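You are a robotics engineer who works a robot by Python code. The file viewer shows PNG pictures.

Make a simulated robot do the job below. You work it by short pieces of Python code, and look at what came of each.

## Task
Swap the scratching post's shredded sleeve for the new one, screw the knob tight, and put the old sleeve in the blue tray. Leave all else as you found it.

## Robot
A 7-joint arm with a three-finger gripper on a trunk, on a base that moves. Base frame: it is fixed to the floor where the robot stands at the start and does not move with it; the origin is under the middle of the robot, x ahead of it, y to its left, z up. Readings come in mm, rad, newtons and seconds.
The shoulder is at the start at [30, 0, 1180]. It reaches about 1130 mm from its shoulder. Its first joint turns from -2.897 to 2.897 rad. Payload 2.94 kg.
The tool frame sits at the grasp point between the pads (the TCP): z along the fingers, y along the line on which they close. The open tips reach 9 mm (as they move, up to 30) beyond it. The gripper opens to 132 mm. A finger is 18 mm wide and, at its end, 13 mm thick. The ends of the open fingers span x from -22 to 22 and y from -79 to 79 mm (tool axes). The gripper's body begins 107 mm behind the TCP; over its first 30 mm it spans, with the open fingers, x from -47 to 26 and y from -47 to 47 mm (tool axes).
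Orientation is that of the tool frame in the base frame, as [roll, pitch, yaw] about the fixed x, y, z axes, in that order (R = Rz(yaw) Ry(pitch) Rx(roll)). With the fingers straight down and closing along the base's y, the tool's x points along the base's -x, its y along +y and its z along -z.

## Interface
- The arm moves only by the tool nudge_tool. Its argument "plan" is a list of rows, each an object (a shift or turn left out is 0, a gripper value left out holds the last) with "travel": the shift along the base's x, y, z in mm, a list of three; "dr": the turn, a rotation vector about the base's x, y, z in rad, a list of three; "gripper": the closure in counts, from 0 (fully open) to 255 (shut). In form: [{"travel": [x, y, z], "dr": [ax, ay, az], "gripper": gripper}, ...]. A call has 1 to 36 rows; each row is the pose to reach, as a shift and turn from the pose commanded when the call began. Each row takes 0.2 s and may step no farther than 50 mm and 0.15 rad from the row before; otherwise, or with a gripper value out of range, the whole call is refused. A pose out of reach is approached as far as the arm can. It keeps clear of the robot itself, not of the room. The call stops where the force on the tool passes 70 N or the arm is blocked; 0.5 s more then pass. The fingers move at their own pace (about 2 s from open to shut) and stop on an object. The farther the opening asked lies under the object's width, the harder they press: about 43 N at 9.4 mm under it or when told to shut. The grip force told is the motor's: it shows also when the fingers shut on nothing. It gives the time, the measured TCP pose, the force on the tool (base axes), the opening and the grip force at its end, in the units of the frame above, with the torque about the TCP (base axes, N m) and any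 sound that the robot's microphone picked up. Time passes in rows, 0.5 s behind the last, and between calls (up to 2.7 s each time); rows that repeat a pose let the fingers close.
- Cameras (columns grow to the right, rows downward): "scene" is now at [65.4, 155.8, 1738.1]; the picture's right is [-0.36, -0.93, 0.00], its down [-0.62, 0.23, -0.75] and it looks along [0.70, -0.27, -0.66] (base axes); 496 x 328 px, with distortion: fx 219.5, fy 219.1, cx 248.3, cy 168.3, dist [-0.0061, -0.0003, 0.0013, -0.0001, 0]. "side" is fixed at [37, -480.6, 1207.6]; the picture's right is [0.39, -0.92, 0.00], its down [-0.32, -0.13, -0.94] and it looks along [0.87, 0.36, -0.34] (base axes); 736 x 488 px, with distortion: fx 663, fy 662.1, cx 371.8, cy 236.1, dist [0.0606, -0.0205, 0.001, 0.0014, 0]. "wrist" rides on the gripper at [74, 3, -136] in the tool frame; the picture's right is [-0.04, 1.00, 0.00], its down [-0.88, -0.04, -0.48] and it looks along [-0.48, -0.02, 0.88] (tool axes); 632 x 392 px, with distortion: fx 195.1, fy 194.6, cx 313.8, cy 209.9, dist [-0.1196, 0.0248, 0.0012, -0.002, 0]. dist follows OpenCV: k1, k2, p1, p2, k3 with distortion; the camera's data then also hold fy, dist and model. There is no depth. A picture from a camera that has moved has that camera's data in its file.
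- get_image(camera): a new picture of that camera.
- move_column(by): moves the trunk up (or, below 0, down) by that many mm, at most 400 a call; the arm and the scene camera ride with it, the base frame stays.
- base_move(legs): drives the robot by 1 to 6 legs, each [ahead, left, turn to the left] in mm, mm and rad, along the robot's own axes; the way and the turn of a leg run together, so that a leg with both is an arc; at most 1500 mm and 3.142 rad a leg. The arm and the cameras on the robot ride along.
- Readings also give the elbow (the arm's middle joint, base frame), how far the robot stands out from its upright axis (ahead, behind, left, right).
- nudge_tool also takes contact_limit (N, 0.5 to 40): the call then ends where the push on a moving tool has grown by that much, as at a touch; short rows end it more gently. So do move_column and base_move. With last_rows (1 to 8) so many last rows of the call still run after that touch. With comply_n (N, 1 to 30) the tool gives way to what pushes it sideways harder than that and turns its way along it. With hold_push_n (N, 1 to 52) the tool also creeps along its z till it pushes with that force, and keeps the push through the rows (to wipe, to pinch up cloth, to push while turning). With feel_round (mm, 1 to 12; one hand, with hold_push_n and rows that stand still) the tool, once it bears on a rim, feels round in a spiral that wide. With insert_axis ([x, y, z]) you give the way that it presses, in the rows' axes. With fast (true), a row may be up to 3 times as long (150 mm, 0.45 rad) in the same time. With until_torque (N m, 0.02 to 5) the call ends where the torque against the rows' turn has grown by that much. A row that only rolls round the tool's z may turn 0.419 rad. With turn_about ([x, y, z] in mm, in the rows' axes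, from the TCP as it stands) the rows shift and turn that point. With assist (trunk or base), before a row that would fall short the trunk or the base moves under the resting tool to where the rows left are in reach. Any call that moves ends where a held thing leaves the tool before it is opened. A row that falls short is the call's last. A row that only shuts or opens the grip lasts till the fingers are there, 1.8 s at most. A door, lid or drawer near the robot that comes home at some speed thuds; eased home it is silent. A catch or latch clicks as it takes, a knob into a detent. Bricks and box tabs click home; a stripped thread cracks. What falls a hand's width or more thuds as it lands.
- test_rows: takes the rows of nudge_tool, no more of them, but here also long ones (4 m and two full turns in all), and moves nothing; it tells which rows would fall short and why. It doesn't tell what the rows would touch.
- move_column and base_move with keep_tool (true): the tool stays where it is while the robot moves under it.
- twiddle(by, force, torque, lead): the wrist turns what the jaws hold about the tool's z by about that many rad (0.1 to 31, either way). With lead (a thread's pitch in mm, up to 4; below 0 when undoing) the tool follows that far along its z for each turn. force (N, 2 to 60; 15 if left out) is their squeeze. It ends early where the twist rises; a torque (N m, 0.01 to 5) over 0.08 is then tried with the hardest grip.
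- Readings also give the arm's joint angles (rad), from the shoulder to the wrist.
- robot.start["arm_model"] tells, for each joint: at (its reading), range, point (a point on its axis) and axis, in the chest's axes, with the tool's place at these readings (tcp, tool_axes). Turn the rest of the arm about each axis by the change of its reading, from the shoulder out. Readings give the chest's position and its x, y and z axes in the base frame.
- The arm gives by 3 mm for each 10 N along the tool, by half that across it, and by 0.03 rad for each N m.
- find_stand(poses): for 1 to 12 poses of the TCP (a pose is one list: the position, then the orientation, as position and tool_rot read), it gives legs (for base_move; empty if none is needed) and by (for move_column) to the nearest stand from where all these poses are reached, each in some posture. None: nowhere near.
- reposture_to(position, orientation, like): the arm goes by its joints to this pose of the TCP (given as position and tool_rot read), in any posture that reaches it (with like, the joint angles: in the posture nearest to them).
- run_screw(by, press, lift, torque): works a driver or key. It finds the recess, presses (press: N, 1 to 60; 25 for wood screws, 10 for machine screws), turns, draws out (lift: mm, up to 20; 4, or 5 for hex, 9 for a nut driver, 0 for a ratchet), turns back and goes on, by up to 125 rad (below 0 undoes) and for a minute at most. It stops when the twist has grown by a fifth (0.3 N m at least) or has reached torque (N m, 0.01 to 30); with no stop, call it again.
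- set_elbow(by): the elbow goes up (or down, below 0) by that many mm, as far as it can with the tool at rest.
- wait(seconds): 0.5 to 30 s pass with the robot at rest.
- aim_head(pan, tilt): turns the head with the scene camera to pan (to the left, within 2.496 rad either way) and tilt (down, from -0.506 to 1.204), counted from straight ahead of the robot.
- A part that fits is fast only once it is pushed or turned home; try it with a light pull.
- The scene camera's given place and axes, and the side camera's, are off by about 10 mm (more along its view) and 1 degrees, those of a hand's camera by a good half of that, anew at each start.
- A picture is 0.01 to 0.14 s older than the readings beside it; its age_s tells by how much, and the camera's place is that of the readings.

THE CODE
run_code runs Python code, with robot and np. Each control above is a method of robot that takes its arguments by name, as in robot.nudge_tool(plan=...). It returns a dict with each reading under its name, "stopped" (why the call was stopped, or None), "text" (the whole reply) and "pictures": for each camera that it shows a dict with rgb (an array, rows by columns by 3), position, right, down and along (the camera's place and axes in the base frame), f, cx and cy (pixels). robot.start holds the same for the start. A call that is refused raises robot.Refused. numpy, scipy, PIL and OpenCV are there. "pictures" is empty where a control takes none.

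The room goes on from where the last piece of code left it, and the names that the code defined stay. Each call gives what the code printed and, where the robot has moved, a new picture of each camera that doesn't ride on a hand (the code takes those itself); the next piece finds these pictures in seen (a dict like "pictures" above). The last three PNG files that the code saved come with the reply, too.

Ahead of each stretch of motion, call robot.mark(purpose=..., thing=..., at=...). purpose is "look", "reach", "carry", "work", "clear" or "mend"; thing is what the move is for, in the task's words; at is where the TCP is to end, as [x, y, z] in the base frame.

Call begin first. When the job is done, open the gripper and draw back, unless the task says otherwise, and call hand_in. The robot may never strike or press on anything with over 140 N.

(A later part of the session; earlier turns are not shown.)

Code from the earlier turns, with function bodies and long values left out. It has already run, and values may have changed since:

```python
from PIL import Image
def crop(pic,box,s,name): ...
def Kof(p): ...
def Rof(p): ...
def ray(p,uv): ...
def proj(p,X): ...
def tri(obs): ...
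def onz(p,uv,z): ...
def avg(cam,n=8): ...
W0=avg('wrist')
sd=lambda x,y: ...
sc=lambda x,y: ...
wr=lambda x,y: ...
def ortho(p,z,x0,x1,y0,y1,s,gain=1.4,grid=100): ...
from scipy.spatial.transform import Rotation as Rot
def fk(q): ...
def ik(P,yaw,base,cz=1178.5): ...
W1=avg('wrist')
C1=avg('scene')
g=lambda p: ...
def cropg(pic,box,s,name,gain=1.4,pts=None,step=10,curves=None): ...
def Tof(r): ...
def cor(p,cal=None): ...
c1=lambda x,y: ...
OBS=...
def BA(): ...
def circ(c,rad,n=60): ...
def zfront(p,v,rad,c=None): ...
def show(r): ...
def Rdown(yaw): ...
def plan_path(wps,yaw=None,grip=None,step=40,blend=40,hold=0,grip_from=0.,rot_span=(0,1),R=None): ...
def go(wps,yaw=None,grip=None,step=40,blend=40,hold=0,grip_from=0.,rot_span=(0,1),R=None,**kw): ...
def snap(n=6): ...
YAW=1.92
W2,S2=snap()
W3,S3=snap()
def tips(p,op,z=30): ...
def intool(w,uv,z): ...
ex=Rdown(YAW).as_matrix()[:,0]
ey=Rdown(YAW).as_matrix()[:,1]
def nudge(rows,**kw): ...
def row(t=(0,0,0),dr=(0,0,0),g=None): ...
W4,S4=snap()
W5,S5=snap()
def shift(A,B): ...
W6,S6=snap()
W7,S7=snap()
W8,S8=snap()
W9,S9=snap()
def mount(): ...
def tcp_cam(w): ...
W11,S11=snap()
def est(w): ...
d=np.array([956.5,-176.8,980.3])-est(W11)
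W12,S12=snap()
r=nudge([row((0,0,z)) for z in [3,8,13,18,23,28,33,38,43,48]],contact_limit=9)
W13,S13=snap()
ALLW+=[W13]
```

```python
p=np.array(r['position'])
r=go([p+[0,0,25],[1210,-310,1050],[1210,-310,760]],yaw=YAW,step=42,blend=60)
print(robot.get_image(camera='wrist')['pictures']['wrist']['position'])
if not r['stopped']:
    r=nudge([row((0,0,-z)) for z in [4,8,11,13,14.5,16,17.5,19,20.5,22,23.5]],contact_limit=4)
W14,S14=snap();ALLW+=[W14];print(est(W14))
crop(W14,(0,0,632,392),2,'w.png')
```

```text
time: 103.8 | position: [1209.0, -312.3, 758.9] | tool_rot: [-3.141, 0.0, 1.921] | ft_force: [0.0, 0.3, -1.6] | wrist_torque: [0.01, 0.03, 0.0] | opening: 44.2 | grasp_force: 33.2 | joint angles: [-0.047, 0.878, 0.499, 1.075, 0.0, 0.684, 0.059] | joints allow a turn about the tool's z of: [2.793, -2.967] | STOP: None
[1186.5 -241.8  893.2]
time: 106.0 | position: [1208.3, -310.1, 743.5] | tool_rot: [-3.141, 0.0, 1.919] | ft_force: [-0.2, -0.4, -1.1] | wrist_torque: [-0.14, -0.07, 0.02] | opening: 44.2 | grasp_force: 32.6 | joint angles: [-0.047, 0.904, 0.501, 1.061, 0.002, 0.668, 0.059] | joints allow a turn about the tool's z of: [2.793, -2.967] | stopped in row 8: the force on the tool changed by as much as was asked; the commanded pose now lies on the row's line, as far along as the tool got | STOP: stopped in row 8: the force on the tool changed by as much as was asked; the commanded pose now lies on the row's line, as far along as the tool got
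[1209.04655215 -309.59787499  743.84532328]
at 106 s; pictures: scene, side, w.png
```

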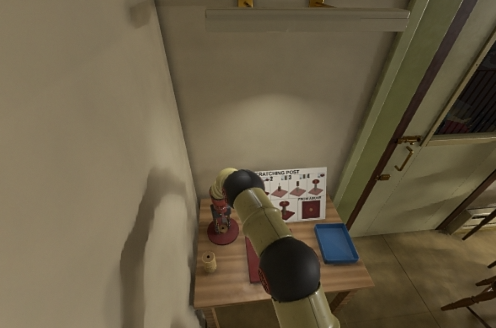

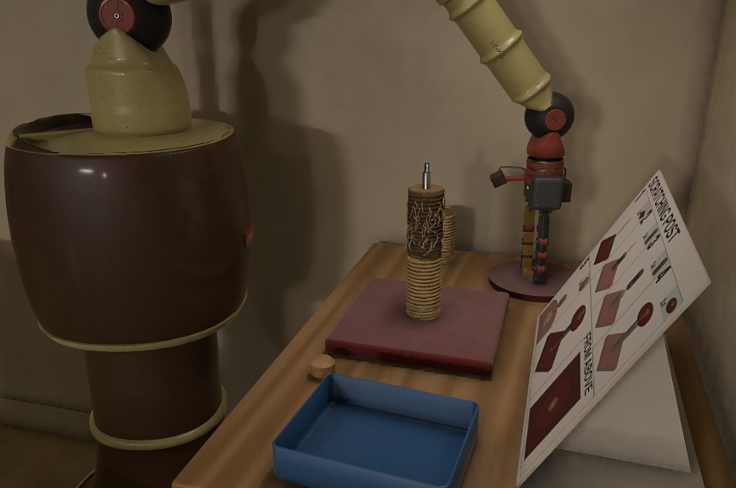

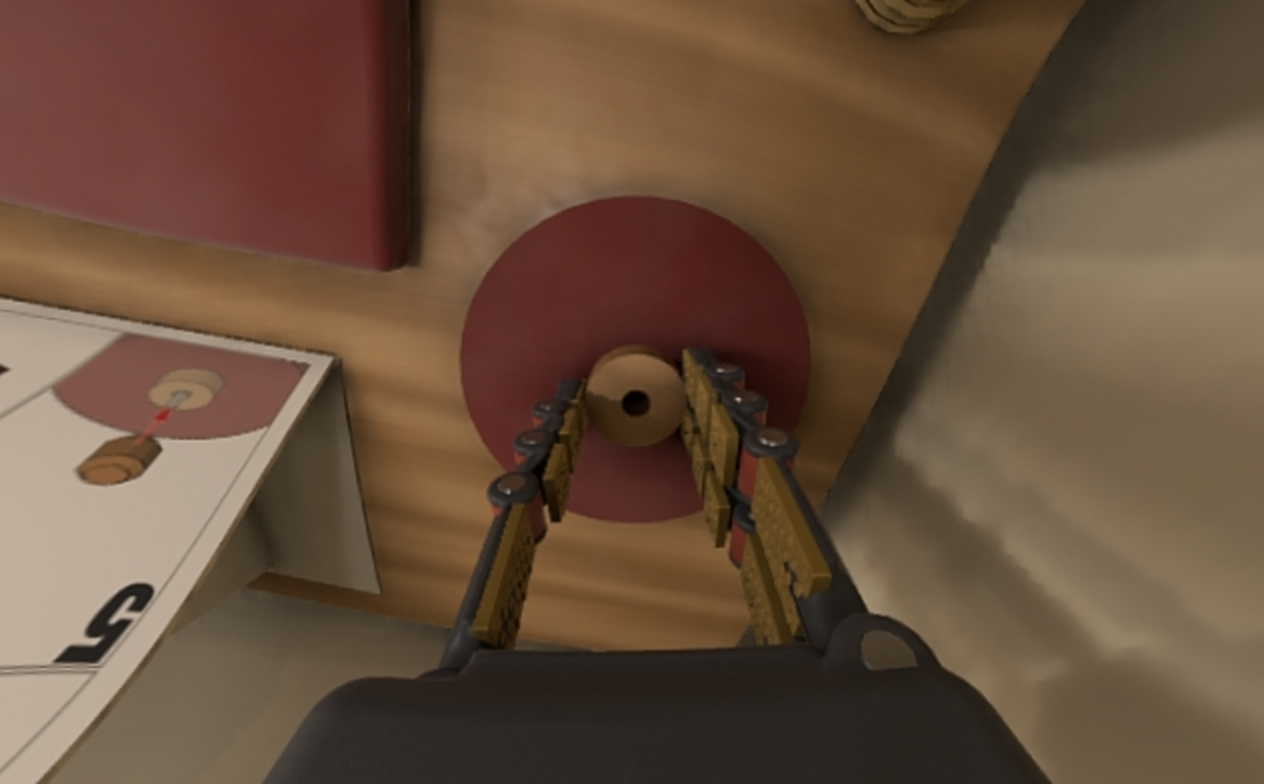

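```python
PLAT=est(W14)
robot.mark(purpose='clear',thing="scratching post's platform",at=[1209,-310,820])
r=nudge([row(g=135)])
W15,S15=snap(3)
robot.mark(purpose='reach',thing='shredded sleeve',at=[957,-177,916])
r=go([[1205,-308,1045],[957,-177,1055],[957,-177,985]],yaw=YAW,grip=105,grip_from=.1,step=45,blend=70)
W16,S16=snap();ALLW+=[W16];print(est(W16));shift(S11,S16)
_=cropg(S16,(380,120,480,220),9,'sd.png',gain=1.8)
_=cropg(W16,(255,140,385,250),8,'w.png',gain=1.8)
```

```text
time: 106.9 | position: [1208.4, -309.7, 743.6] | tool_rot: [-3.14, 0.0, 1.919] | ft_force: [-0.2, 1.3, -0.4] | mean force: [0.1, 0.02, -0.12] | wrist_torque: [-0.01, 0.0, 0.02] | opening: 61.9 | grasp_force: 0.1 | joint angles: [-0.049, 0.904, 0.501, 1.061, 0.0, 0.67, 0.061] | joints allow a turn about the tool's z of: [2.793, -2.967] | STOP: None
time: 111.2 | position: [957.8, -177.0, 984.1] | tool_rot: [-3.14, 0.0, 1.921] | ft_force: [-0.4, -0.7, -0.1] | wrist_torque: [-0.02, 0.02, -0.03] | opening: 78.1 | grasp_force: 0.2 | joint angles: [0.309, 0.122, 0.599, 1.716, 0.0, 0.702, -0.298] | joints allow a turn about the tool's z of: [3.142, -2.618] | STOP: None
[ 957.37225182 -177.48222905  983.46364263]
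{'bNL': array([-0.04, -0.01]), 'bNR': array([0.03, 0.06]), 'bFR': None, 'plat': None}
at 111 s; pictures: scene, side, sd.png, w.png
```

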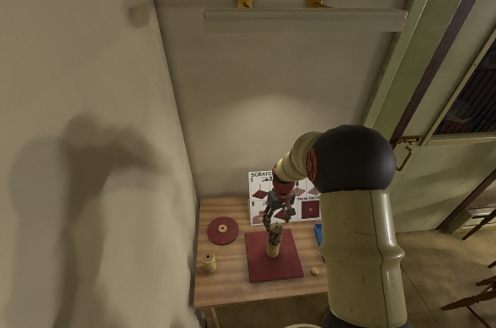

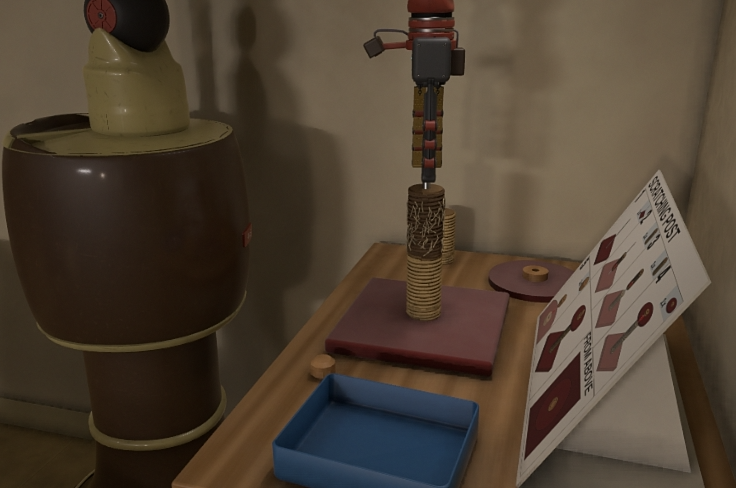

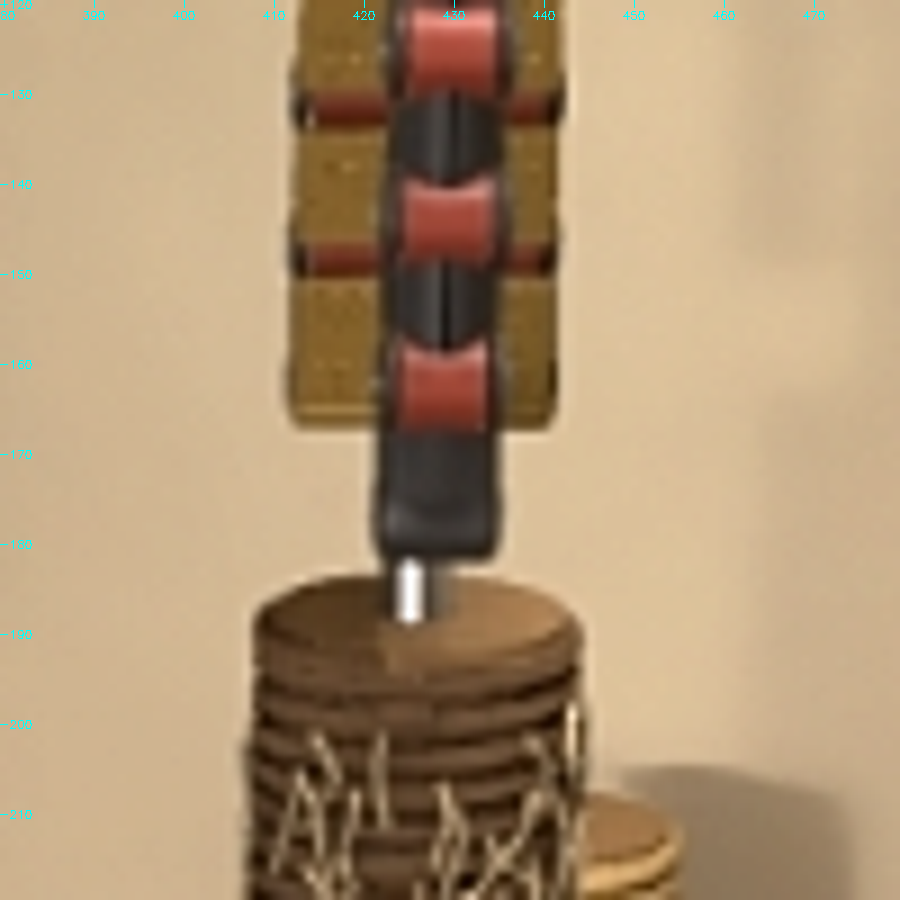

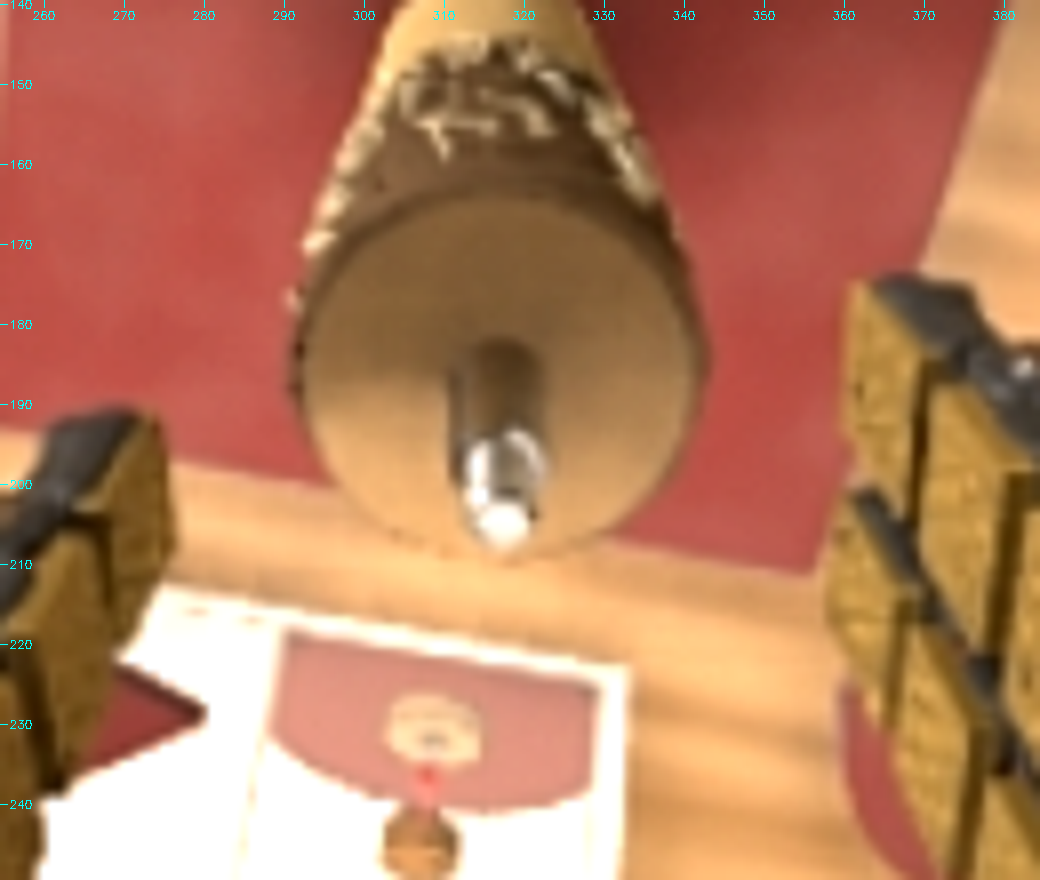

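```python
d=1.2*ex+[0,0,916-983.5]
r=nudge([row(d*.2),row(d*.55),row(d*.85),row(d),row(d,g=166)])
W17,S17=snap();ALLW+=[W17];print(est(W17));shift(S11,S17)
_=cropg(S17,(375,160,475,270),9,'sd.png',gain=1.8)
_=cropg(W17,(250,160,390,290),7,'w.png',gain=1.8)
```

```text
time: 113.5 | position: [956.8, -176.4, 917.4] | tool_rot: [-3.14, 0.0, 1.921] | ft_force: [-0.6, -0.1, -0.3] | wrist_torque: [0.04, 0.0, -0.03] | opening: 54.1 | grasp_force: 33.0 | joint angles: [0.309, 0.208, 0.66, 1.695, 0.0, 0.576, -0.295] | joints allow a turn about the tool's z of: [3.142, -2.618] | STOP: None
[ 956.85624059 -176.26744604  918.25450021]
{'bNL': array([-0.02,  0.  ]), 'bNR': array([0.02, 0.05]), 'bFR': None, 'plat': None}
at 114 s; pictures: scene, side, sd.png, w.png
```

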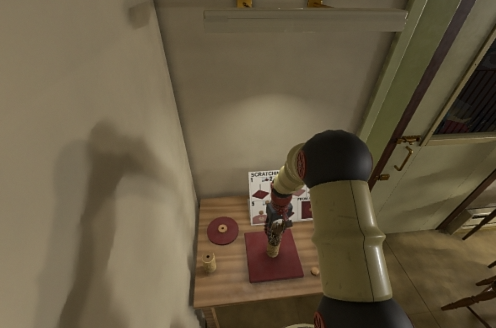

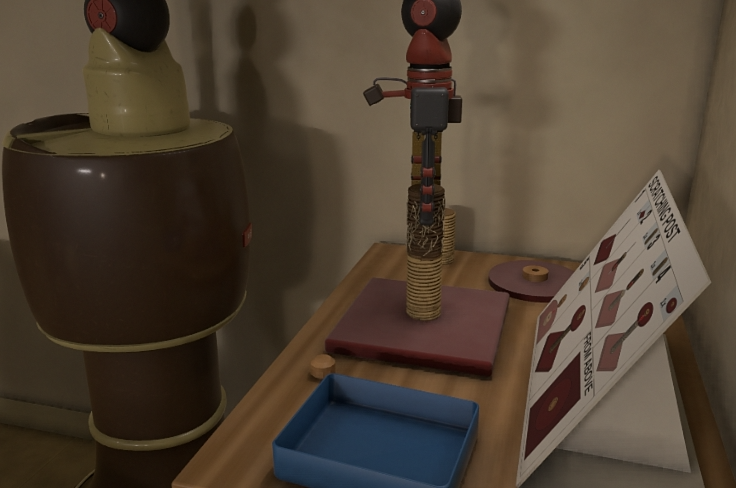

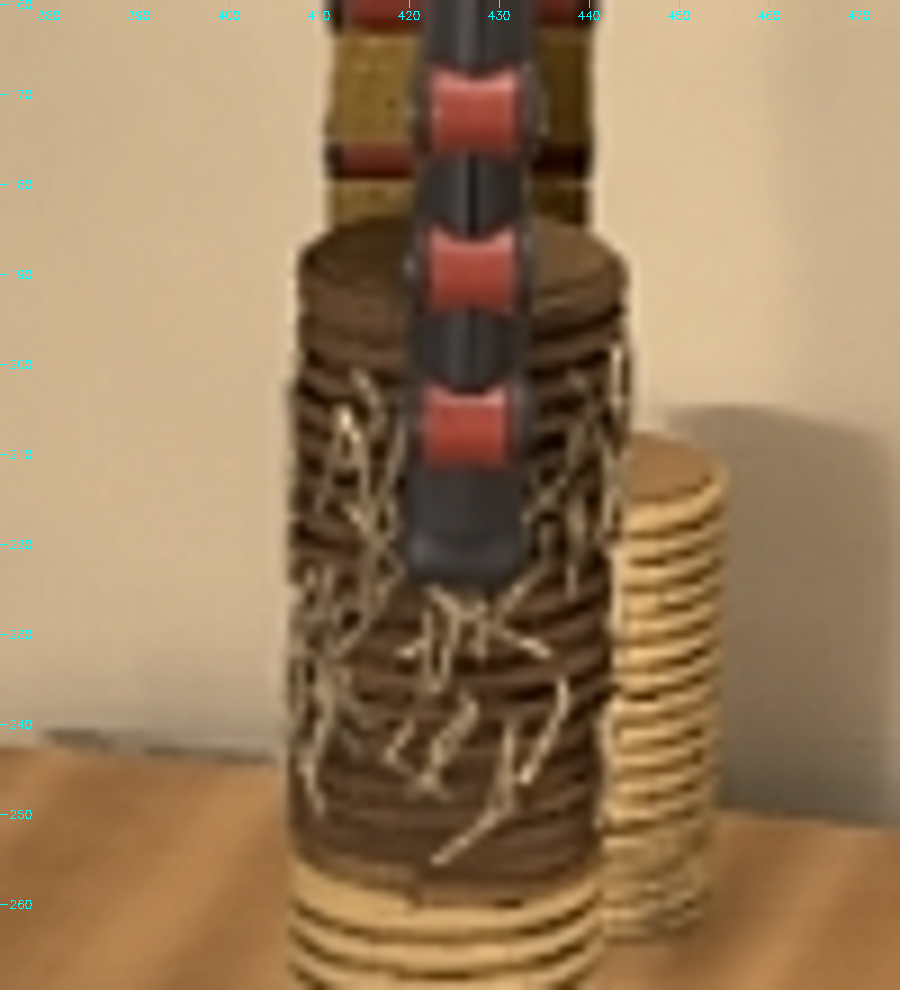

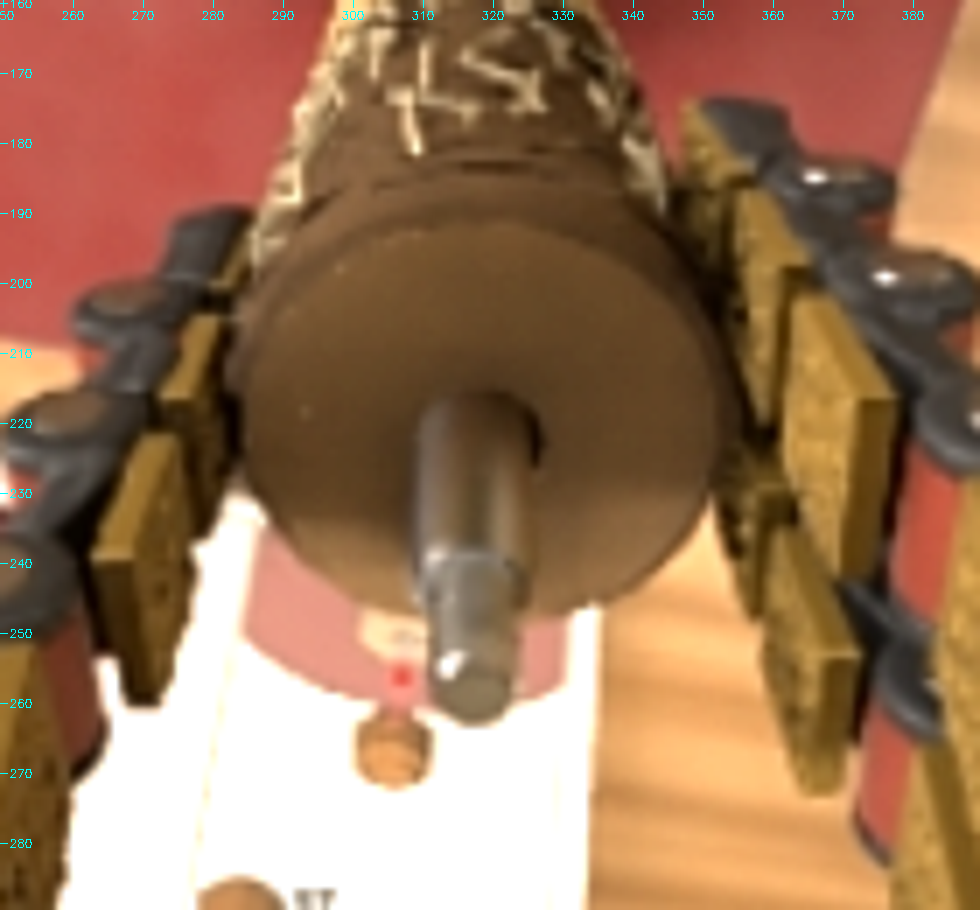

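```python
tr=[tri([(cor(W1),wr(*a)),(cor(W8),wr(*b))])[0] for a,b in [((279,187),(191,367)),((430,219),(503,441))]]
zt=np.mean([t[2] for t in tr]);cs=np.array([onz(cor(W1),wr(*a),zt) for a in[(279,187),(430,219),(410,380),(291,352)]]);print(tr,cs,cs.mean(0))
TRAY=cs.mean(0)
robot.mark(purpose='carry',thing='shredded sleeve',at=[float(TRAY[0]),float(TRAY[1]),790])
r=nudge([row(-.5*ey+[0,0,z]) for z in [4,12,24,38,52,66,80,94,108,122,136,148,156]],contact_limit=8)
W18,S18=snap();ALLW+=[W18];print(est(W18));shift(S11,S18)
_=cropg(S18,(365,70,495,275),5,'sd.png',gain=1.8)
_=cropg(W18,(250,130,390,270),7,'w.png',gain=1.8)
```

```text
[array([ 551.3, -141.2,  739.4]), array([ 715.6, -132.7,  733. ])] [[ 549.  -141.8  736.2]
 [ 722.2 -129.8  736.2]
 [ 717.8 -330.   736.2]
 [ 553.7 -340.4  736.2]] [ 635.675 -235.5    736.2  ]
time: 120.2 | position: [956.4, -178.8, 1074.8] | tool_rot: [-3.141, 0.0, 1.921] | ft_force: [0.5, -0.4, -1.6] | wrist_torque: [0.02, 0.01, -0.01] | opening: 54.1 | grasp_force: 32.5 | joint angles: [0.312, 0.033, 0.51, 1.709, 0.002, 0.887, -0.3] | joints allow a turn about the tool's z of: [3.316, -2.618] | STOP: None
[ 956.33943061 -178.56054323 1074.46868105]
{'bNL': array([-0.04,  0.03]), 'bNR': array([0.03, 0.07]), 'bFR': None, 'plat': None}
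at 120 s; pictures: scene, side, sd.png, w.png
```

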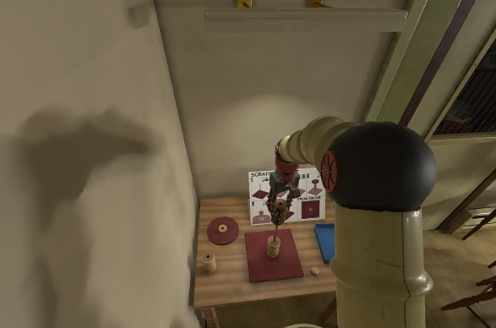

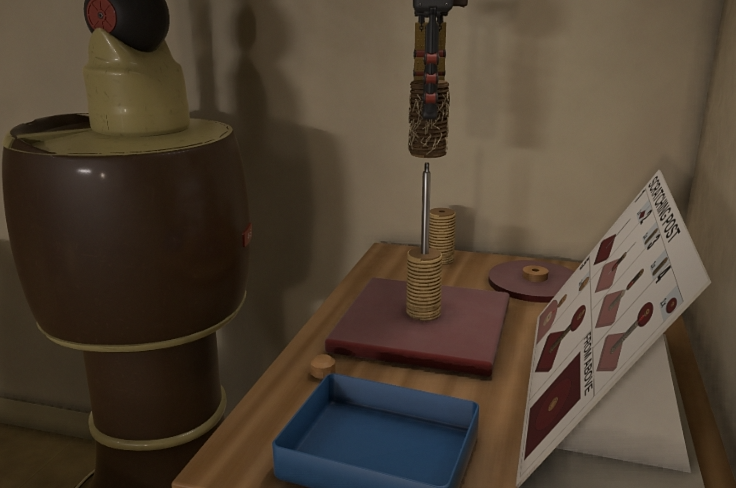

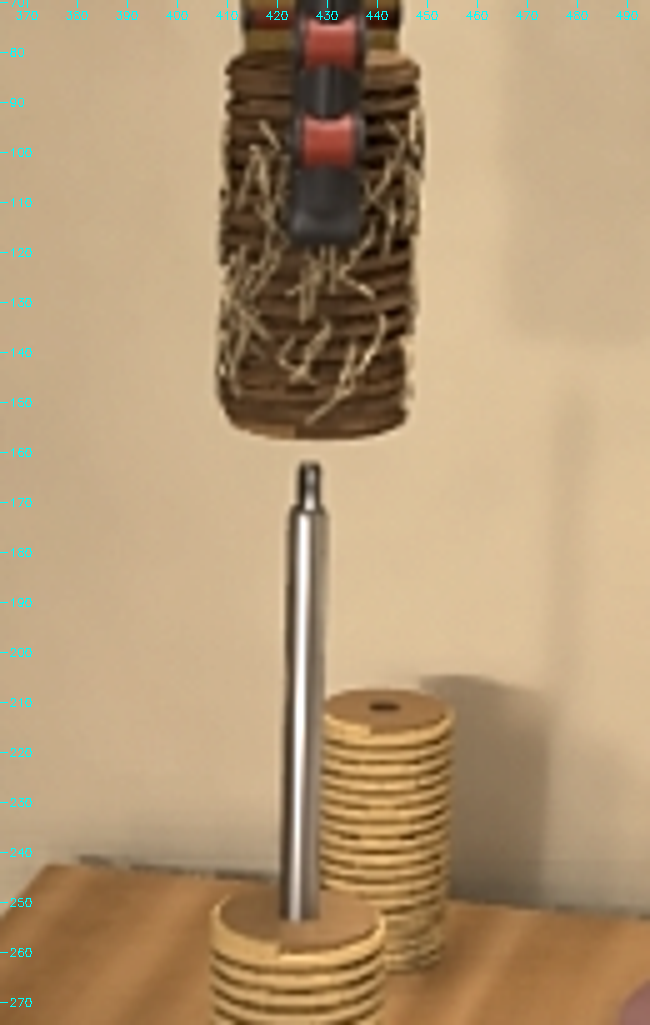

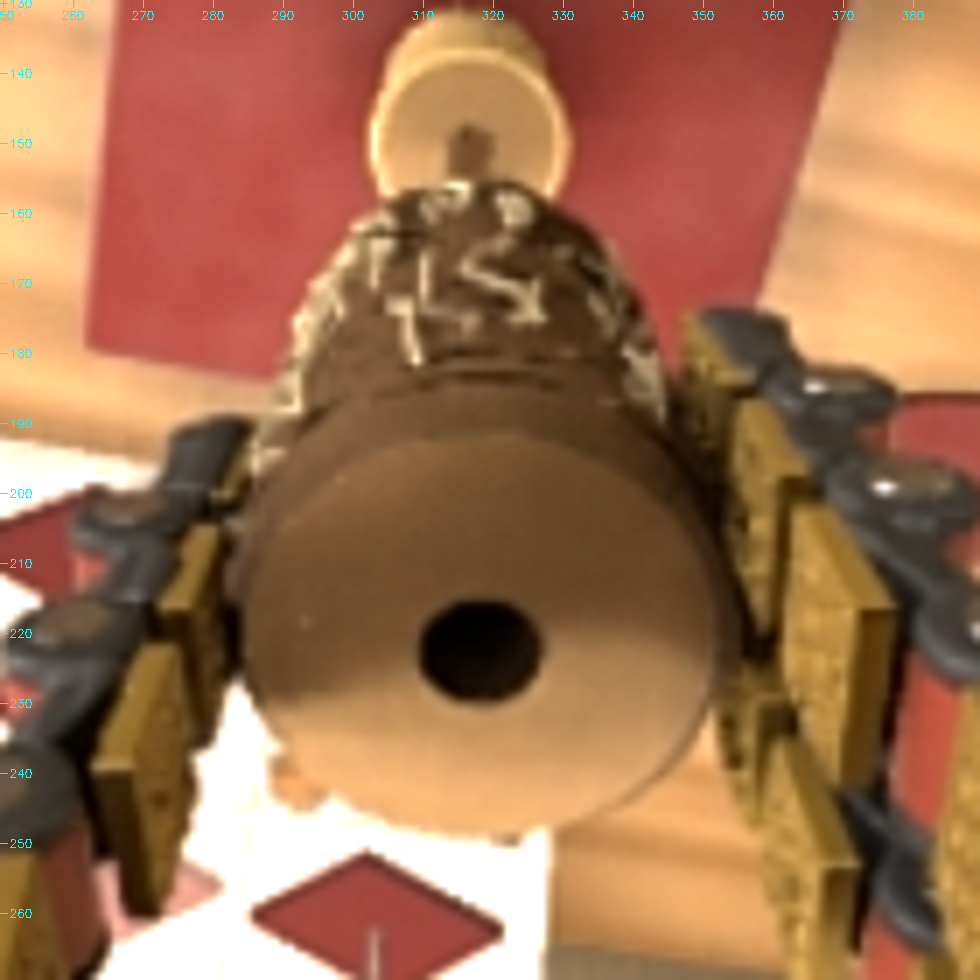

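```python
p=np.array(r['position'])
r=go([p+[-5,0,18],[635,-235,1070],[635,-235,804]],yaw=YAW,step=45,blend=130)
if not r['stopped']:
    r=nudge([row((0,0,-z)) for z in [4,8,10,11.5,13,14.5,16,17.5,19,20.5,22]],contact_limit=4)
W19,S19=snap();ALLW+=[W19];print(est(W19))
crop(W19,(0,0,632,392),2,'w.png')
OBS['new']=[(W1,(445.8,188.4)),(C1,c1(272,506)),(S18,(441.2,210.7))]
print(tri([(cor(p_),uv) for p_,uv in OBS['new']]))
```

```text
time: 124.1 | position: [635.4, -235.3, 803.3] | tool_rot: [-3.141, 0.0, 1.921] | ft_force: [0.3, 1.1, -2.1] | wrist_torque: [0.0, 0.0, -0.01] | opening: 54.1 | grasp_force: 32.0 | joint angles: [0.843, 0.656, 0.586, 1.286, 0.002, 0.607, -0.831] | joints allow a turn about the tool's z of: [3.84, -2.094] | STOP: None
time: 126.2 | position: [635.9, -233.8, 791.3] | tool_rot: [-3.141, 0.0, 1.921] | ft_force: [-0.6, 0.4, -1.2] | wrist_torque: [-0.08, 0.07, -0.02] | opening: 54.1 | grasp_force: 32.1 | joint angles: [0.843, 0.675, 0.592, 1.278, 0.0, 0.592, -0.831] | joints allow a turn about the tool's z of: [3.84, -2.094] | stopped in row 8: the force on the tool changed by as much as was asked; the commanded pose now lies on the row's line, as far along as the tool got | STOP: stopped in row 8: the force on the tool changed by as much as was asked; the commanded pose now lies on the row's line, as far along as the tool got
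[ 635.80154123 -233.31175425  790.94411472]
(array([1250.3, -115.5,  804.5]), [0.5, 0.4, 0.9])
at 126 s; pictures: scene, side, w.png
```

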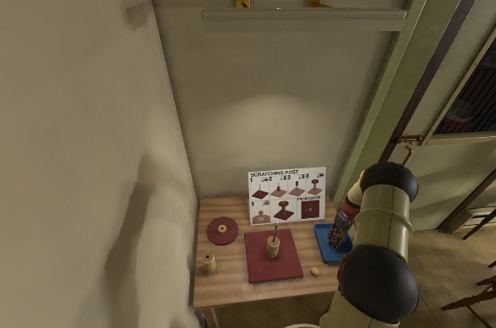

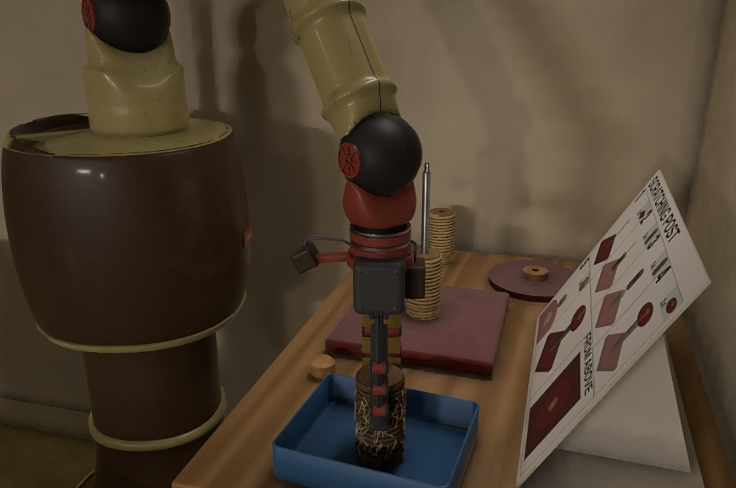

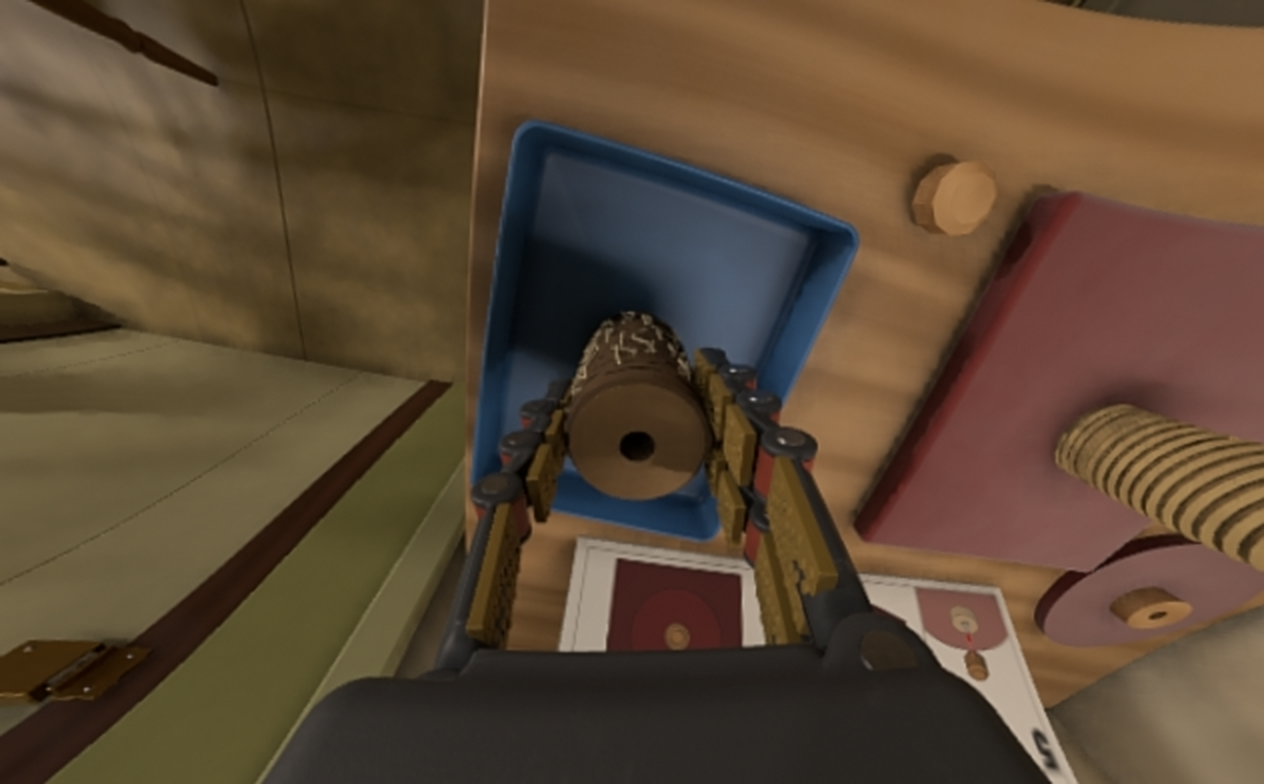

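```python
robot.mark(purpose='clear',thing='shredded sleeve',at=[635,-234,900])
r=nudge([row(g=105)])
robot.mark(purpose='reach',thing='new sleeve',at=[1250,-115,787])
rows=plan_path([[635.5,-234,1055],[1250,-115,1055],[1250,-115,860]],yaw=3.1,step=48,blend=130,rot_span=(.15,.85))
print(len(rows),robot.test_rows(plan=rows)['text'])
r=nudge(rows)
W20,S20=snap();ALLW+=[W20];print(est(W20))
_=cropg(S20,(390,150,490,275),7,'sd.png',gain=1.8)
_=cropg(W20,(255,140,385,250),8,'w.png',gain=1.3,pts=proj(cor(W20),[1250.3,-115.5,804.5]))
crop(W20,(0,0,632,392),2,'w2.png')
```

```text
time: 127.3 | position: [635.5, -233.9, 791.4] | tool_rot: [-3.141, -0.002, 1.921] | ft_force: [0.2, 0.4, 0.0] | mean force: [-0.13, 0.02, 0.21] | wrist_torque: [0.0, -0.03, 0.03] | opening: 77.7 | grasp_force: 0.1 | joint angles: [0.843, 0.677, 0.59, 1.276, 0.0, 0.593, -0.831] | joints allow a turn about the tool's z of: [3.84, -2.094] | STOP: None
23 every row is in reach
time: 133.0 | position: [1250.3, -115.6, 859.1] | tool_rot: [3.139, -0.001, 3.095] | ft_force: [0.5, -0.6, 0.3] | wrist_torque: [-0.03, -0.02, -0.01] | opening: 77.7 | grasp_force: 0.1 | joint angles: [-0.257, 0.375, 0.67, 1.557, 0.007, 0.536, -0.911] | joints allow a turn about the tool's z of: [3.84, -2.094] | STOP: None
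[1250.13075285 -115.49083688  858.89690443]
at 133 s; pictures: scene, side, sd.png, w.png, w2.png
```

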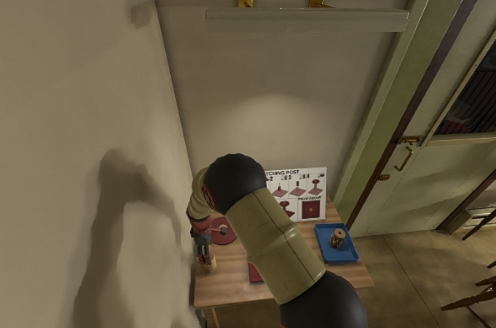

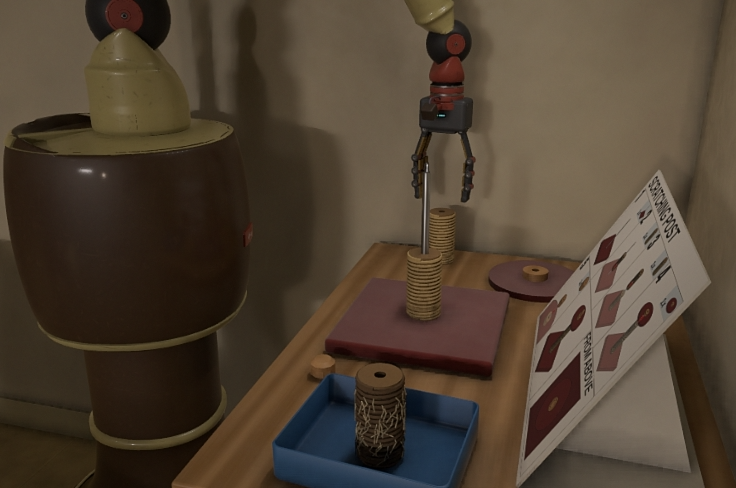

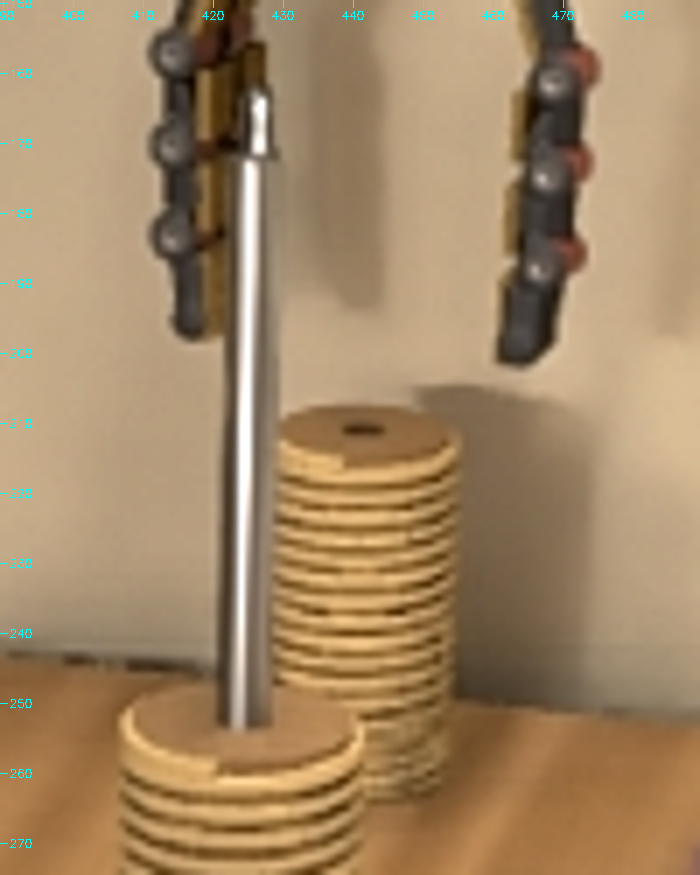

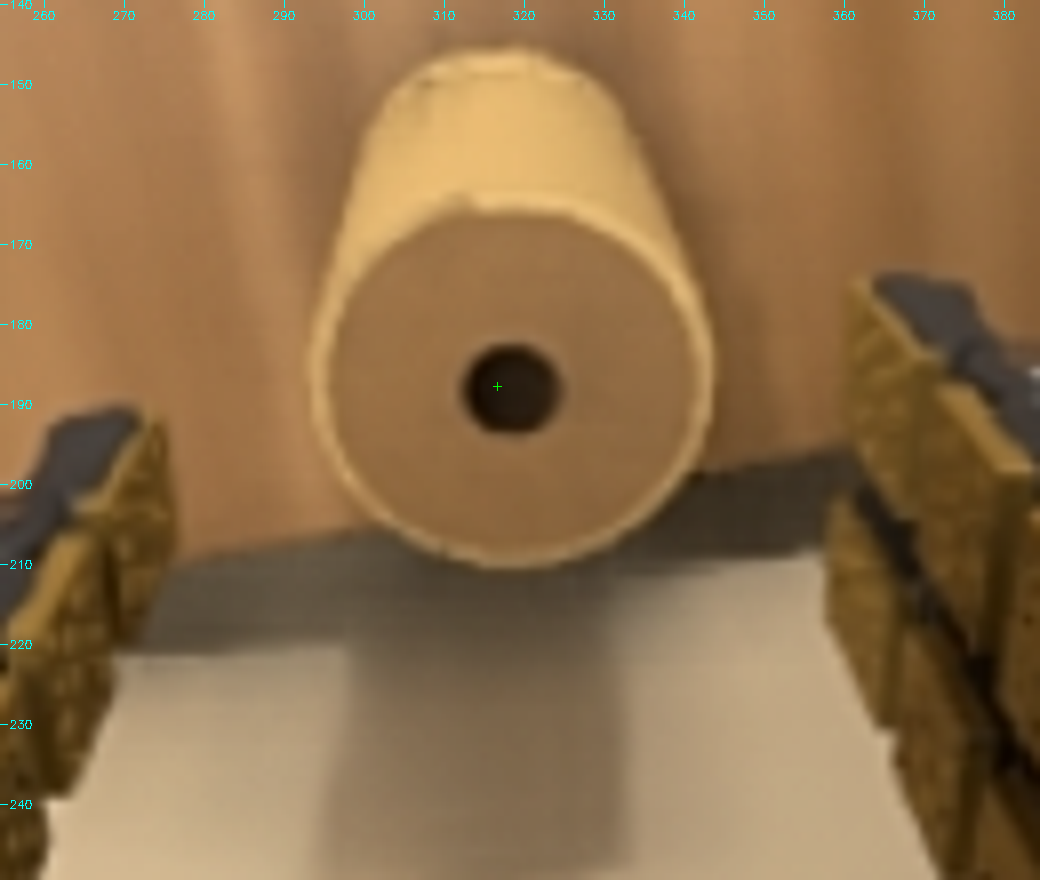

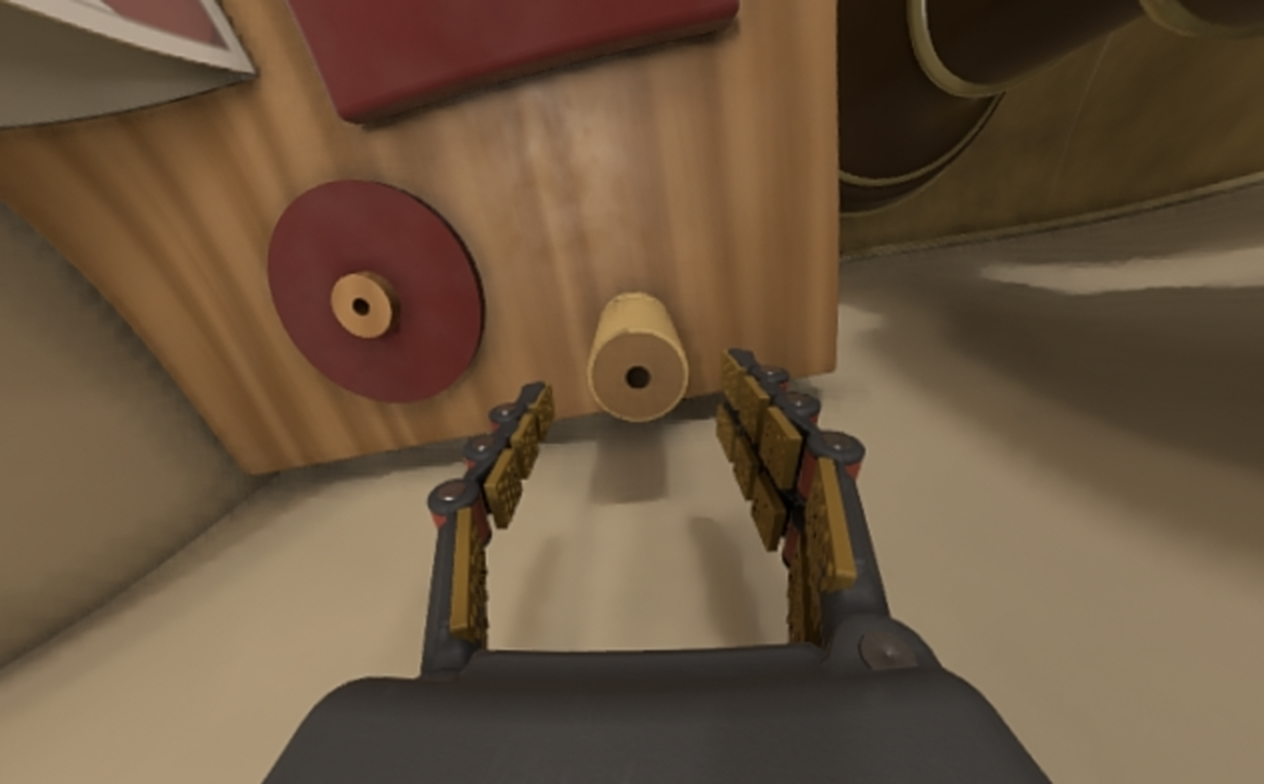

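```python
def wtool():
    t,Rm=mount();q=dict(W0);q['position']=t;q['right'],q['down'],q['along']=Rm.T;return cor(q)
WT=wtool()
ref=onz(WT,(318.2,222.5),-16.5);now=onz(WT,(318.4,188.1),858.9-803.5);print(ref,now,onz(WT,(316.6,193.3),998.8-961),onz(WT,(317.6,201.2),19))
Rt=tcp_cam(W20)[1]
d=Rt@(now-np.array([0,-.3,-16.5]));print(d)
r=nudge([row(d*.2),row(d*.55),row(d*.85),row(d),row(d,g=162)])
W21,S21=snap();ALLW+=[W21];print(est(W21))
_=cropg(W21,(250,130,390,270),7,'w.png',gain=1.3,pts=[(318.2,222.5)])
```

```text
[  0.3   0.5 -16.5] [-1.3  1.6 55.4] [ 0.3 -0.4 37.8] [ 0.7  0.4 19. ]
[  1.37256345   2.0345365  -71.89497014]
time: 135.6 | position: [1251.4, -113.0, 787.3] | tool_rot: [3.136, 0.006, 3.095] | ft_force: [-0.6, 1.5, 3.0] | wrist_torque: [0.05, -0.02, -0.01] | opening: 54.9 | grasp_force: 25.3 | joint angles: [-0.26, 0.499, 0.716, 1.492, 0.023, 0.431, -0.923] | joints allow a turn about the tool's z of: [3.84, -2.094] | STOP: None
[1251.48853895 -112.44578121  786.96089519]
at 136 s; pictures: scene, side, w.png
```

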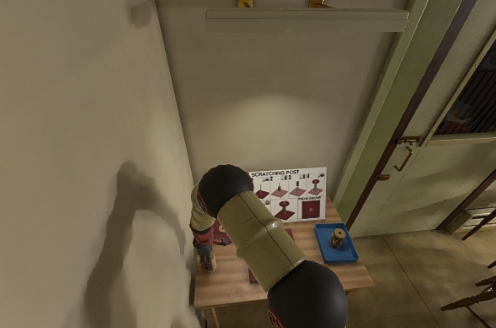

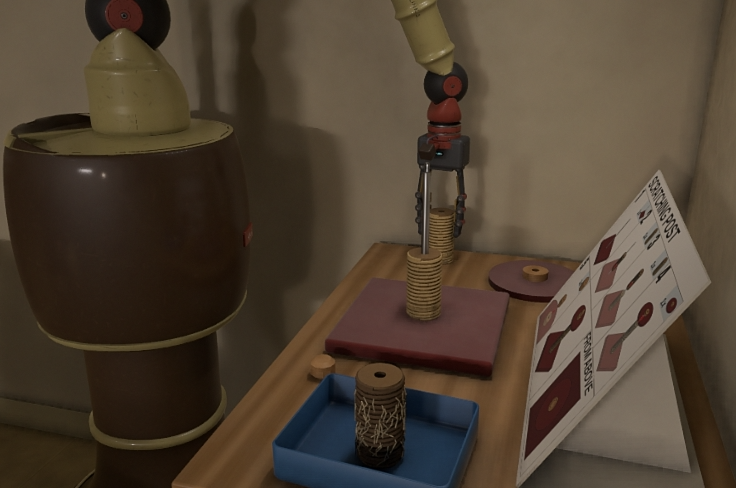

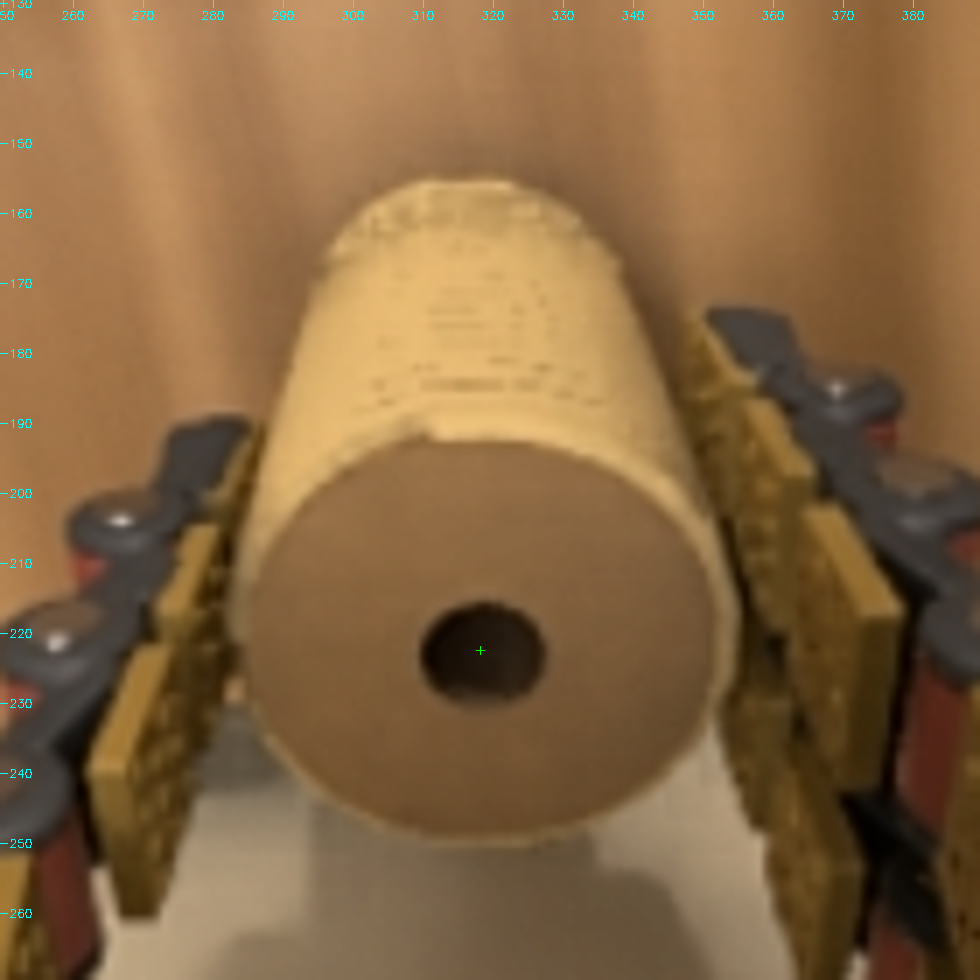

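```python
robot.mark(purpose='carry',thing='new sleeve',at=[956.7,-177,918])
p=np.array(r['position'])
Rs=Rot.from_euler('xyz',[np.pi,0.004,YAW])
r=go([[p[0]-8,p[1],1100],[956.7,-177,1105],[956.7,-177,1072]],R=Rs,step=45,blend=130,rot_span=(.25,.92))
W22,S22=snap();ALLW+=[W22];print(est(W22),tcp_cam(W22)[0])
a=cropg(S22,(395,70,460,185),8,'sd.png',gain=1.8);b=cropg(S18,(395,70,460,185),8,'sd.png',gain=1.8);Image.fromarray(np.hstack([a,b])).save('sd.png')
a=cropg(W22,(280,120,355,255),7,'w.png',gain=1.3);b=cropg(W18,(280,120,355,255),7,'w.png',gain=1.3);Image.fromarray(np.hstack([a,b])).save('w.png')
```

```text
time: 139.8 | position: [957.1, -176.4, 1071.2] | tool_rot: [-3.141, 0.004, 1.921] | ft_force: [-0.8, -0.3, -1.7] | wrist_torque: [0.0, 0.02, 0.02] | opening: 54.9 | grasp_force: 25.3 | joint angles: [0.311, 0.024, 0.518, 1.714, 0.002, 0.876, -0.302] | joints allow a turn about the tool's z of: [3.316, -2.618] | STOP: None
[ 956.50413282 -176.14283299 1071.70430408] [ 955.90826564 -175.88566598 1072.20860817]
at 140 s; pictures: scene, side, sd.png, w.png
```

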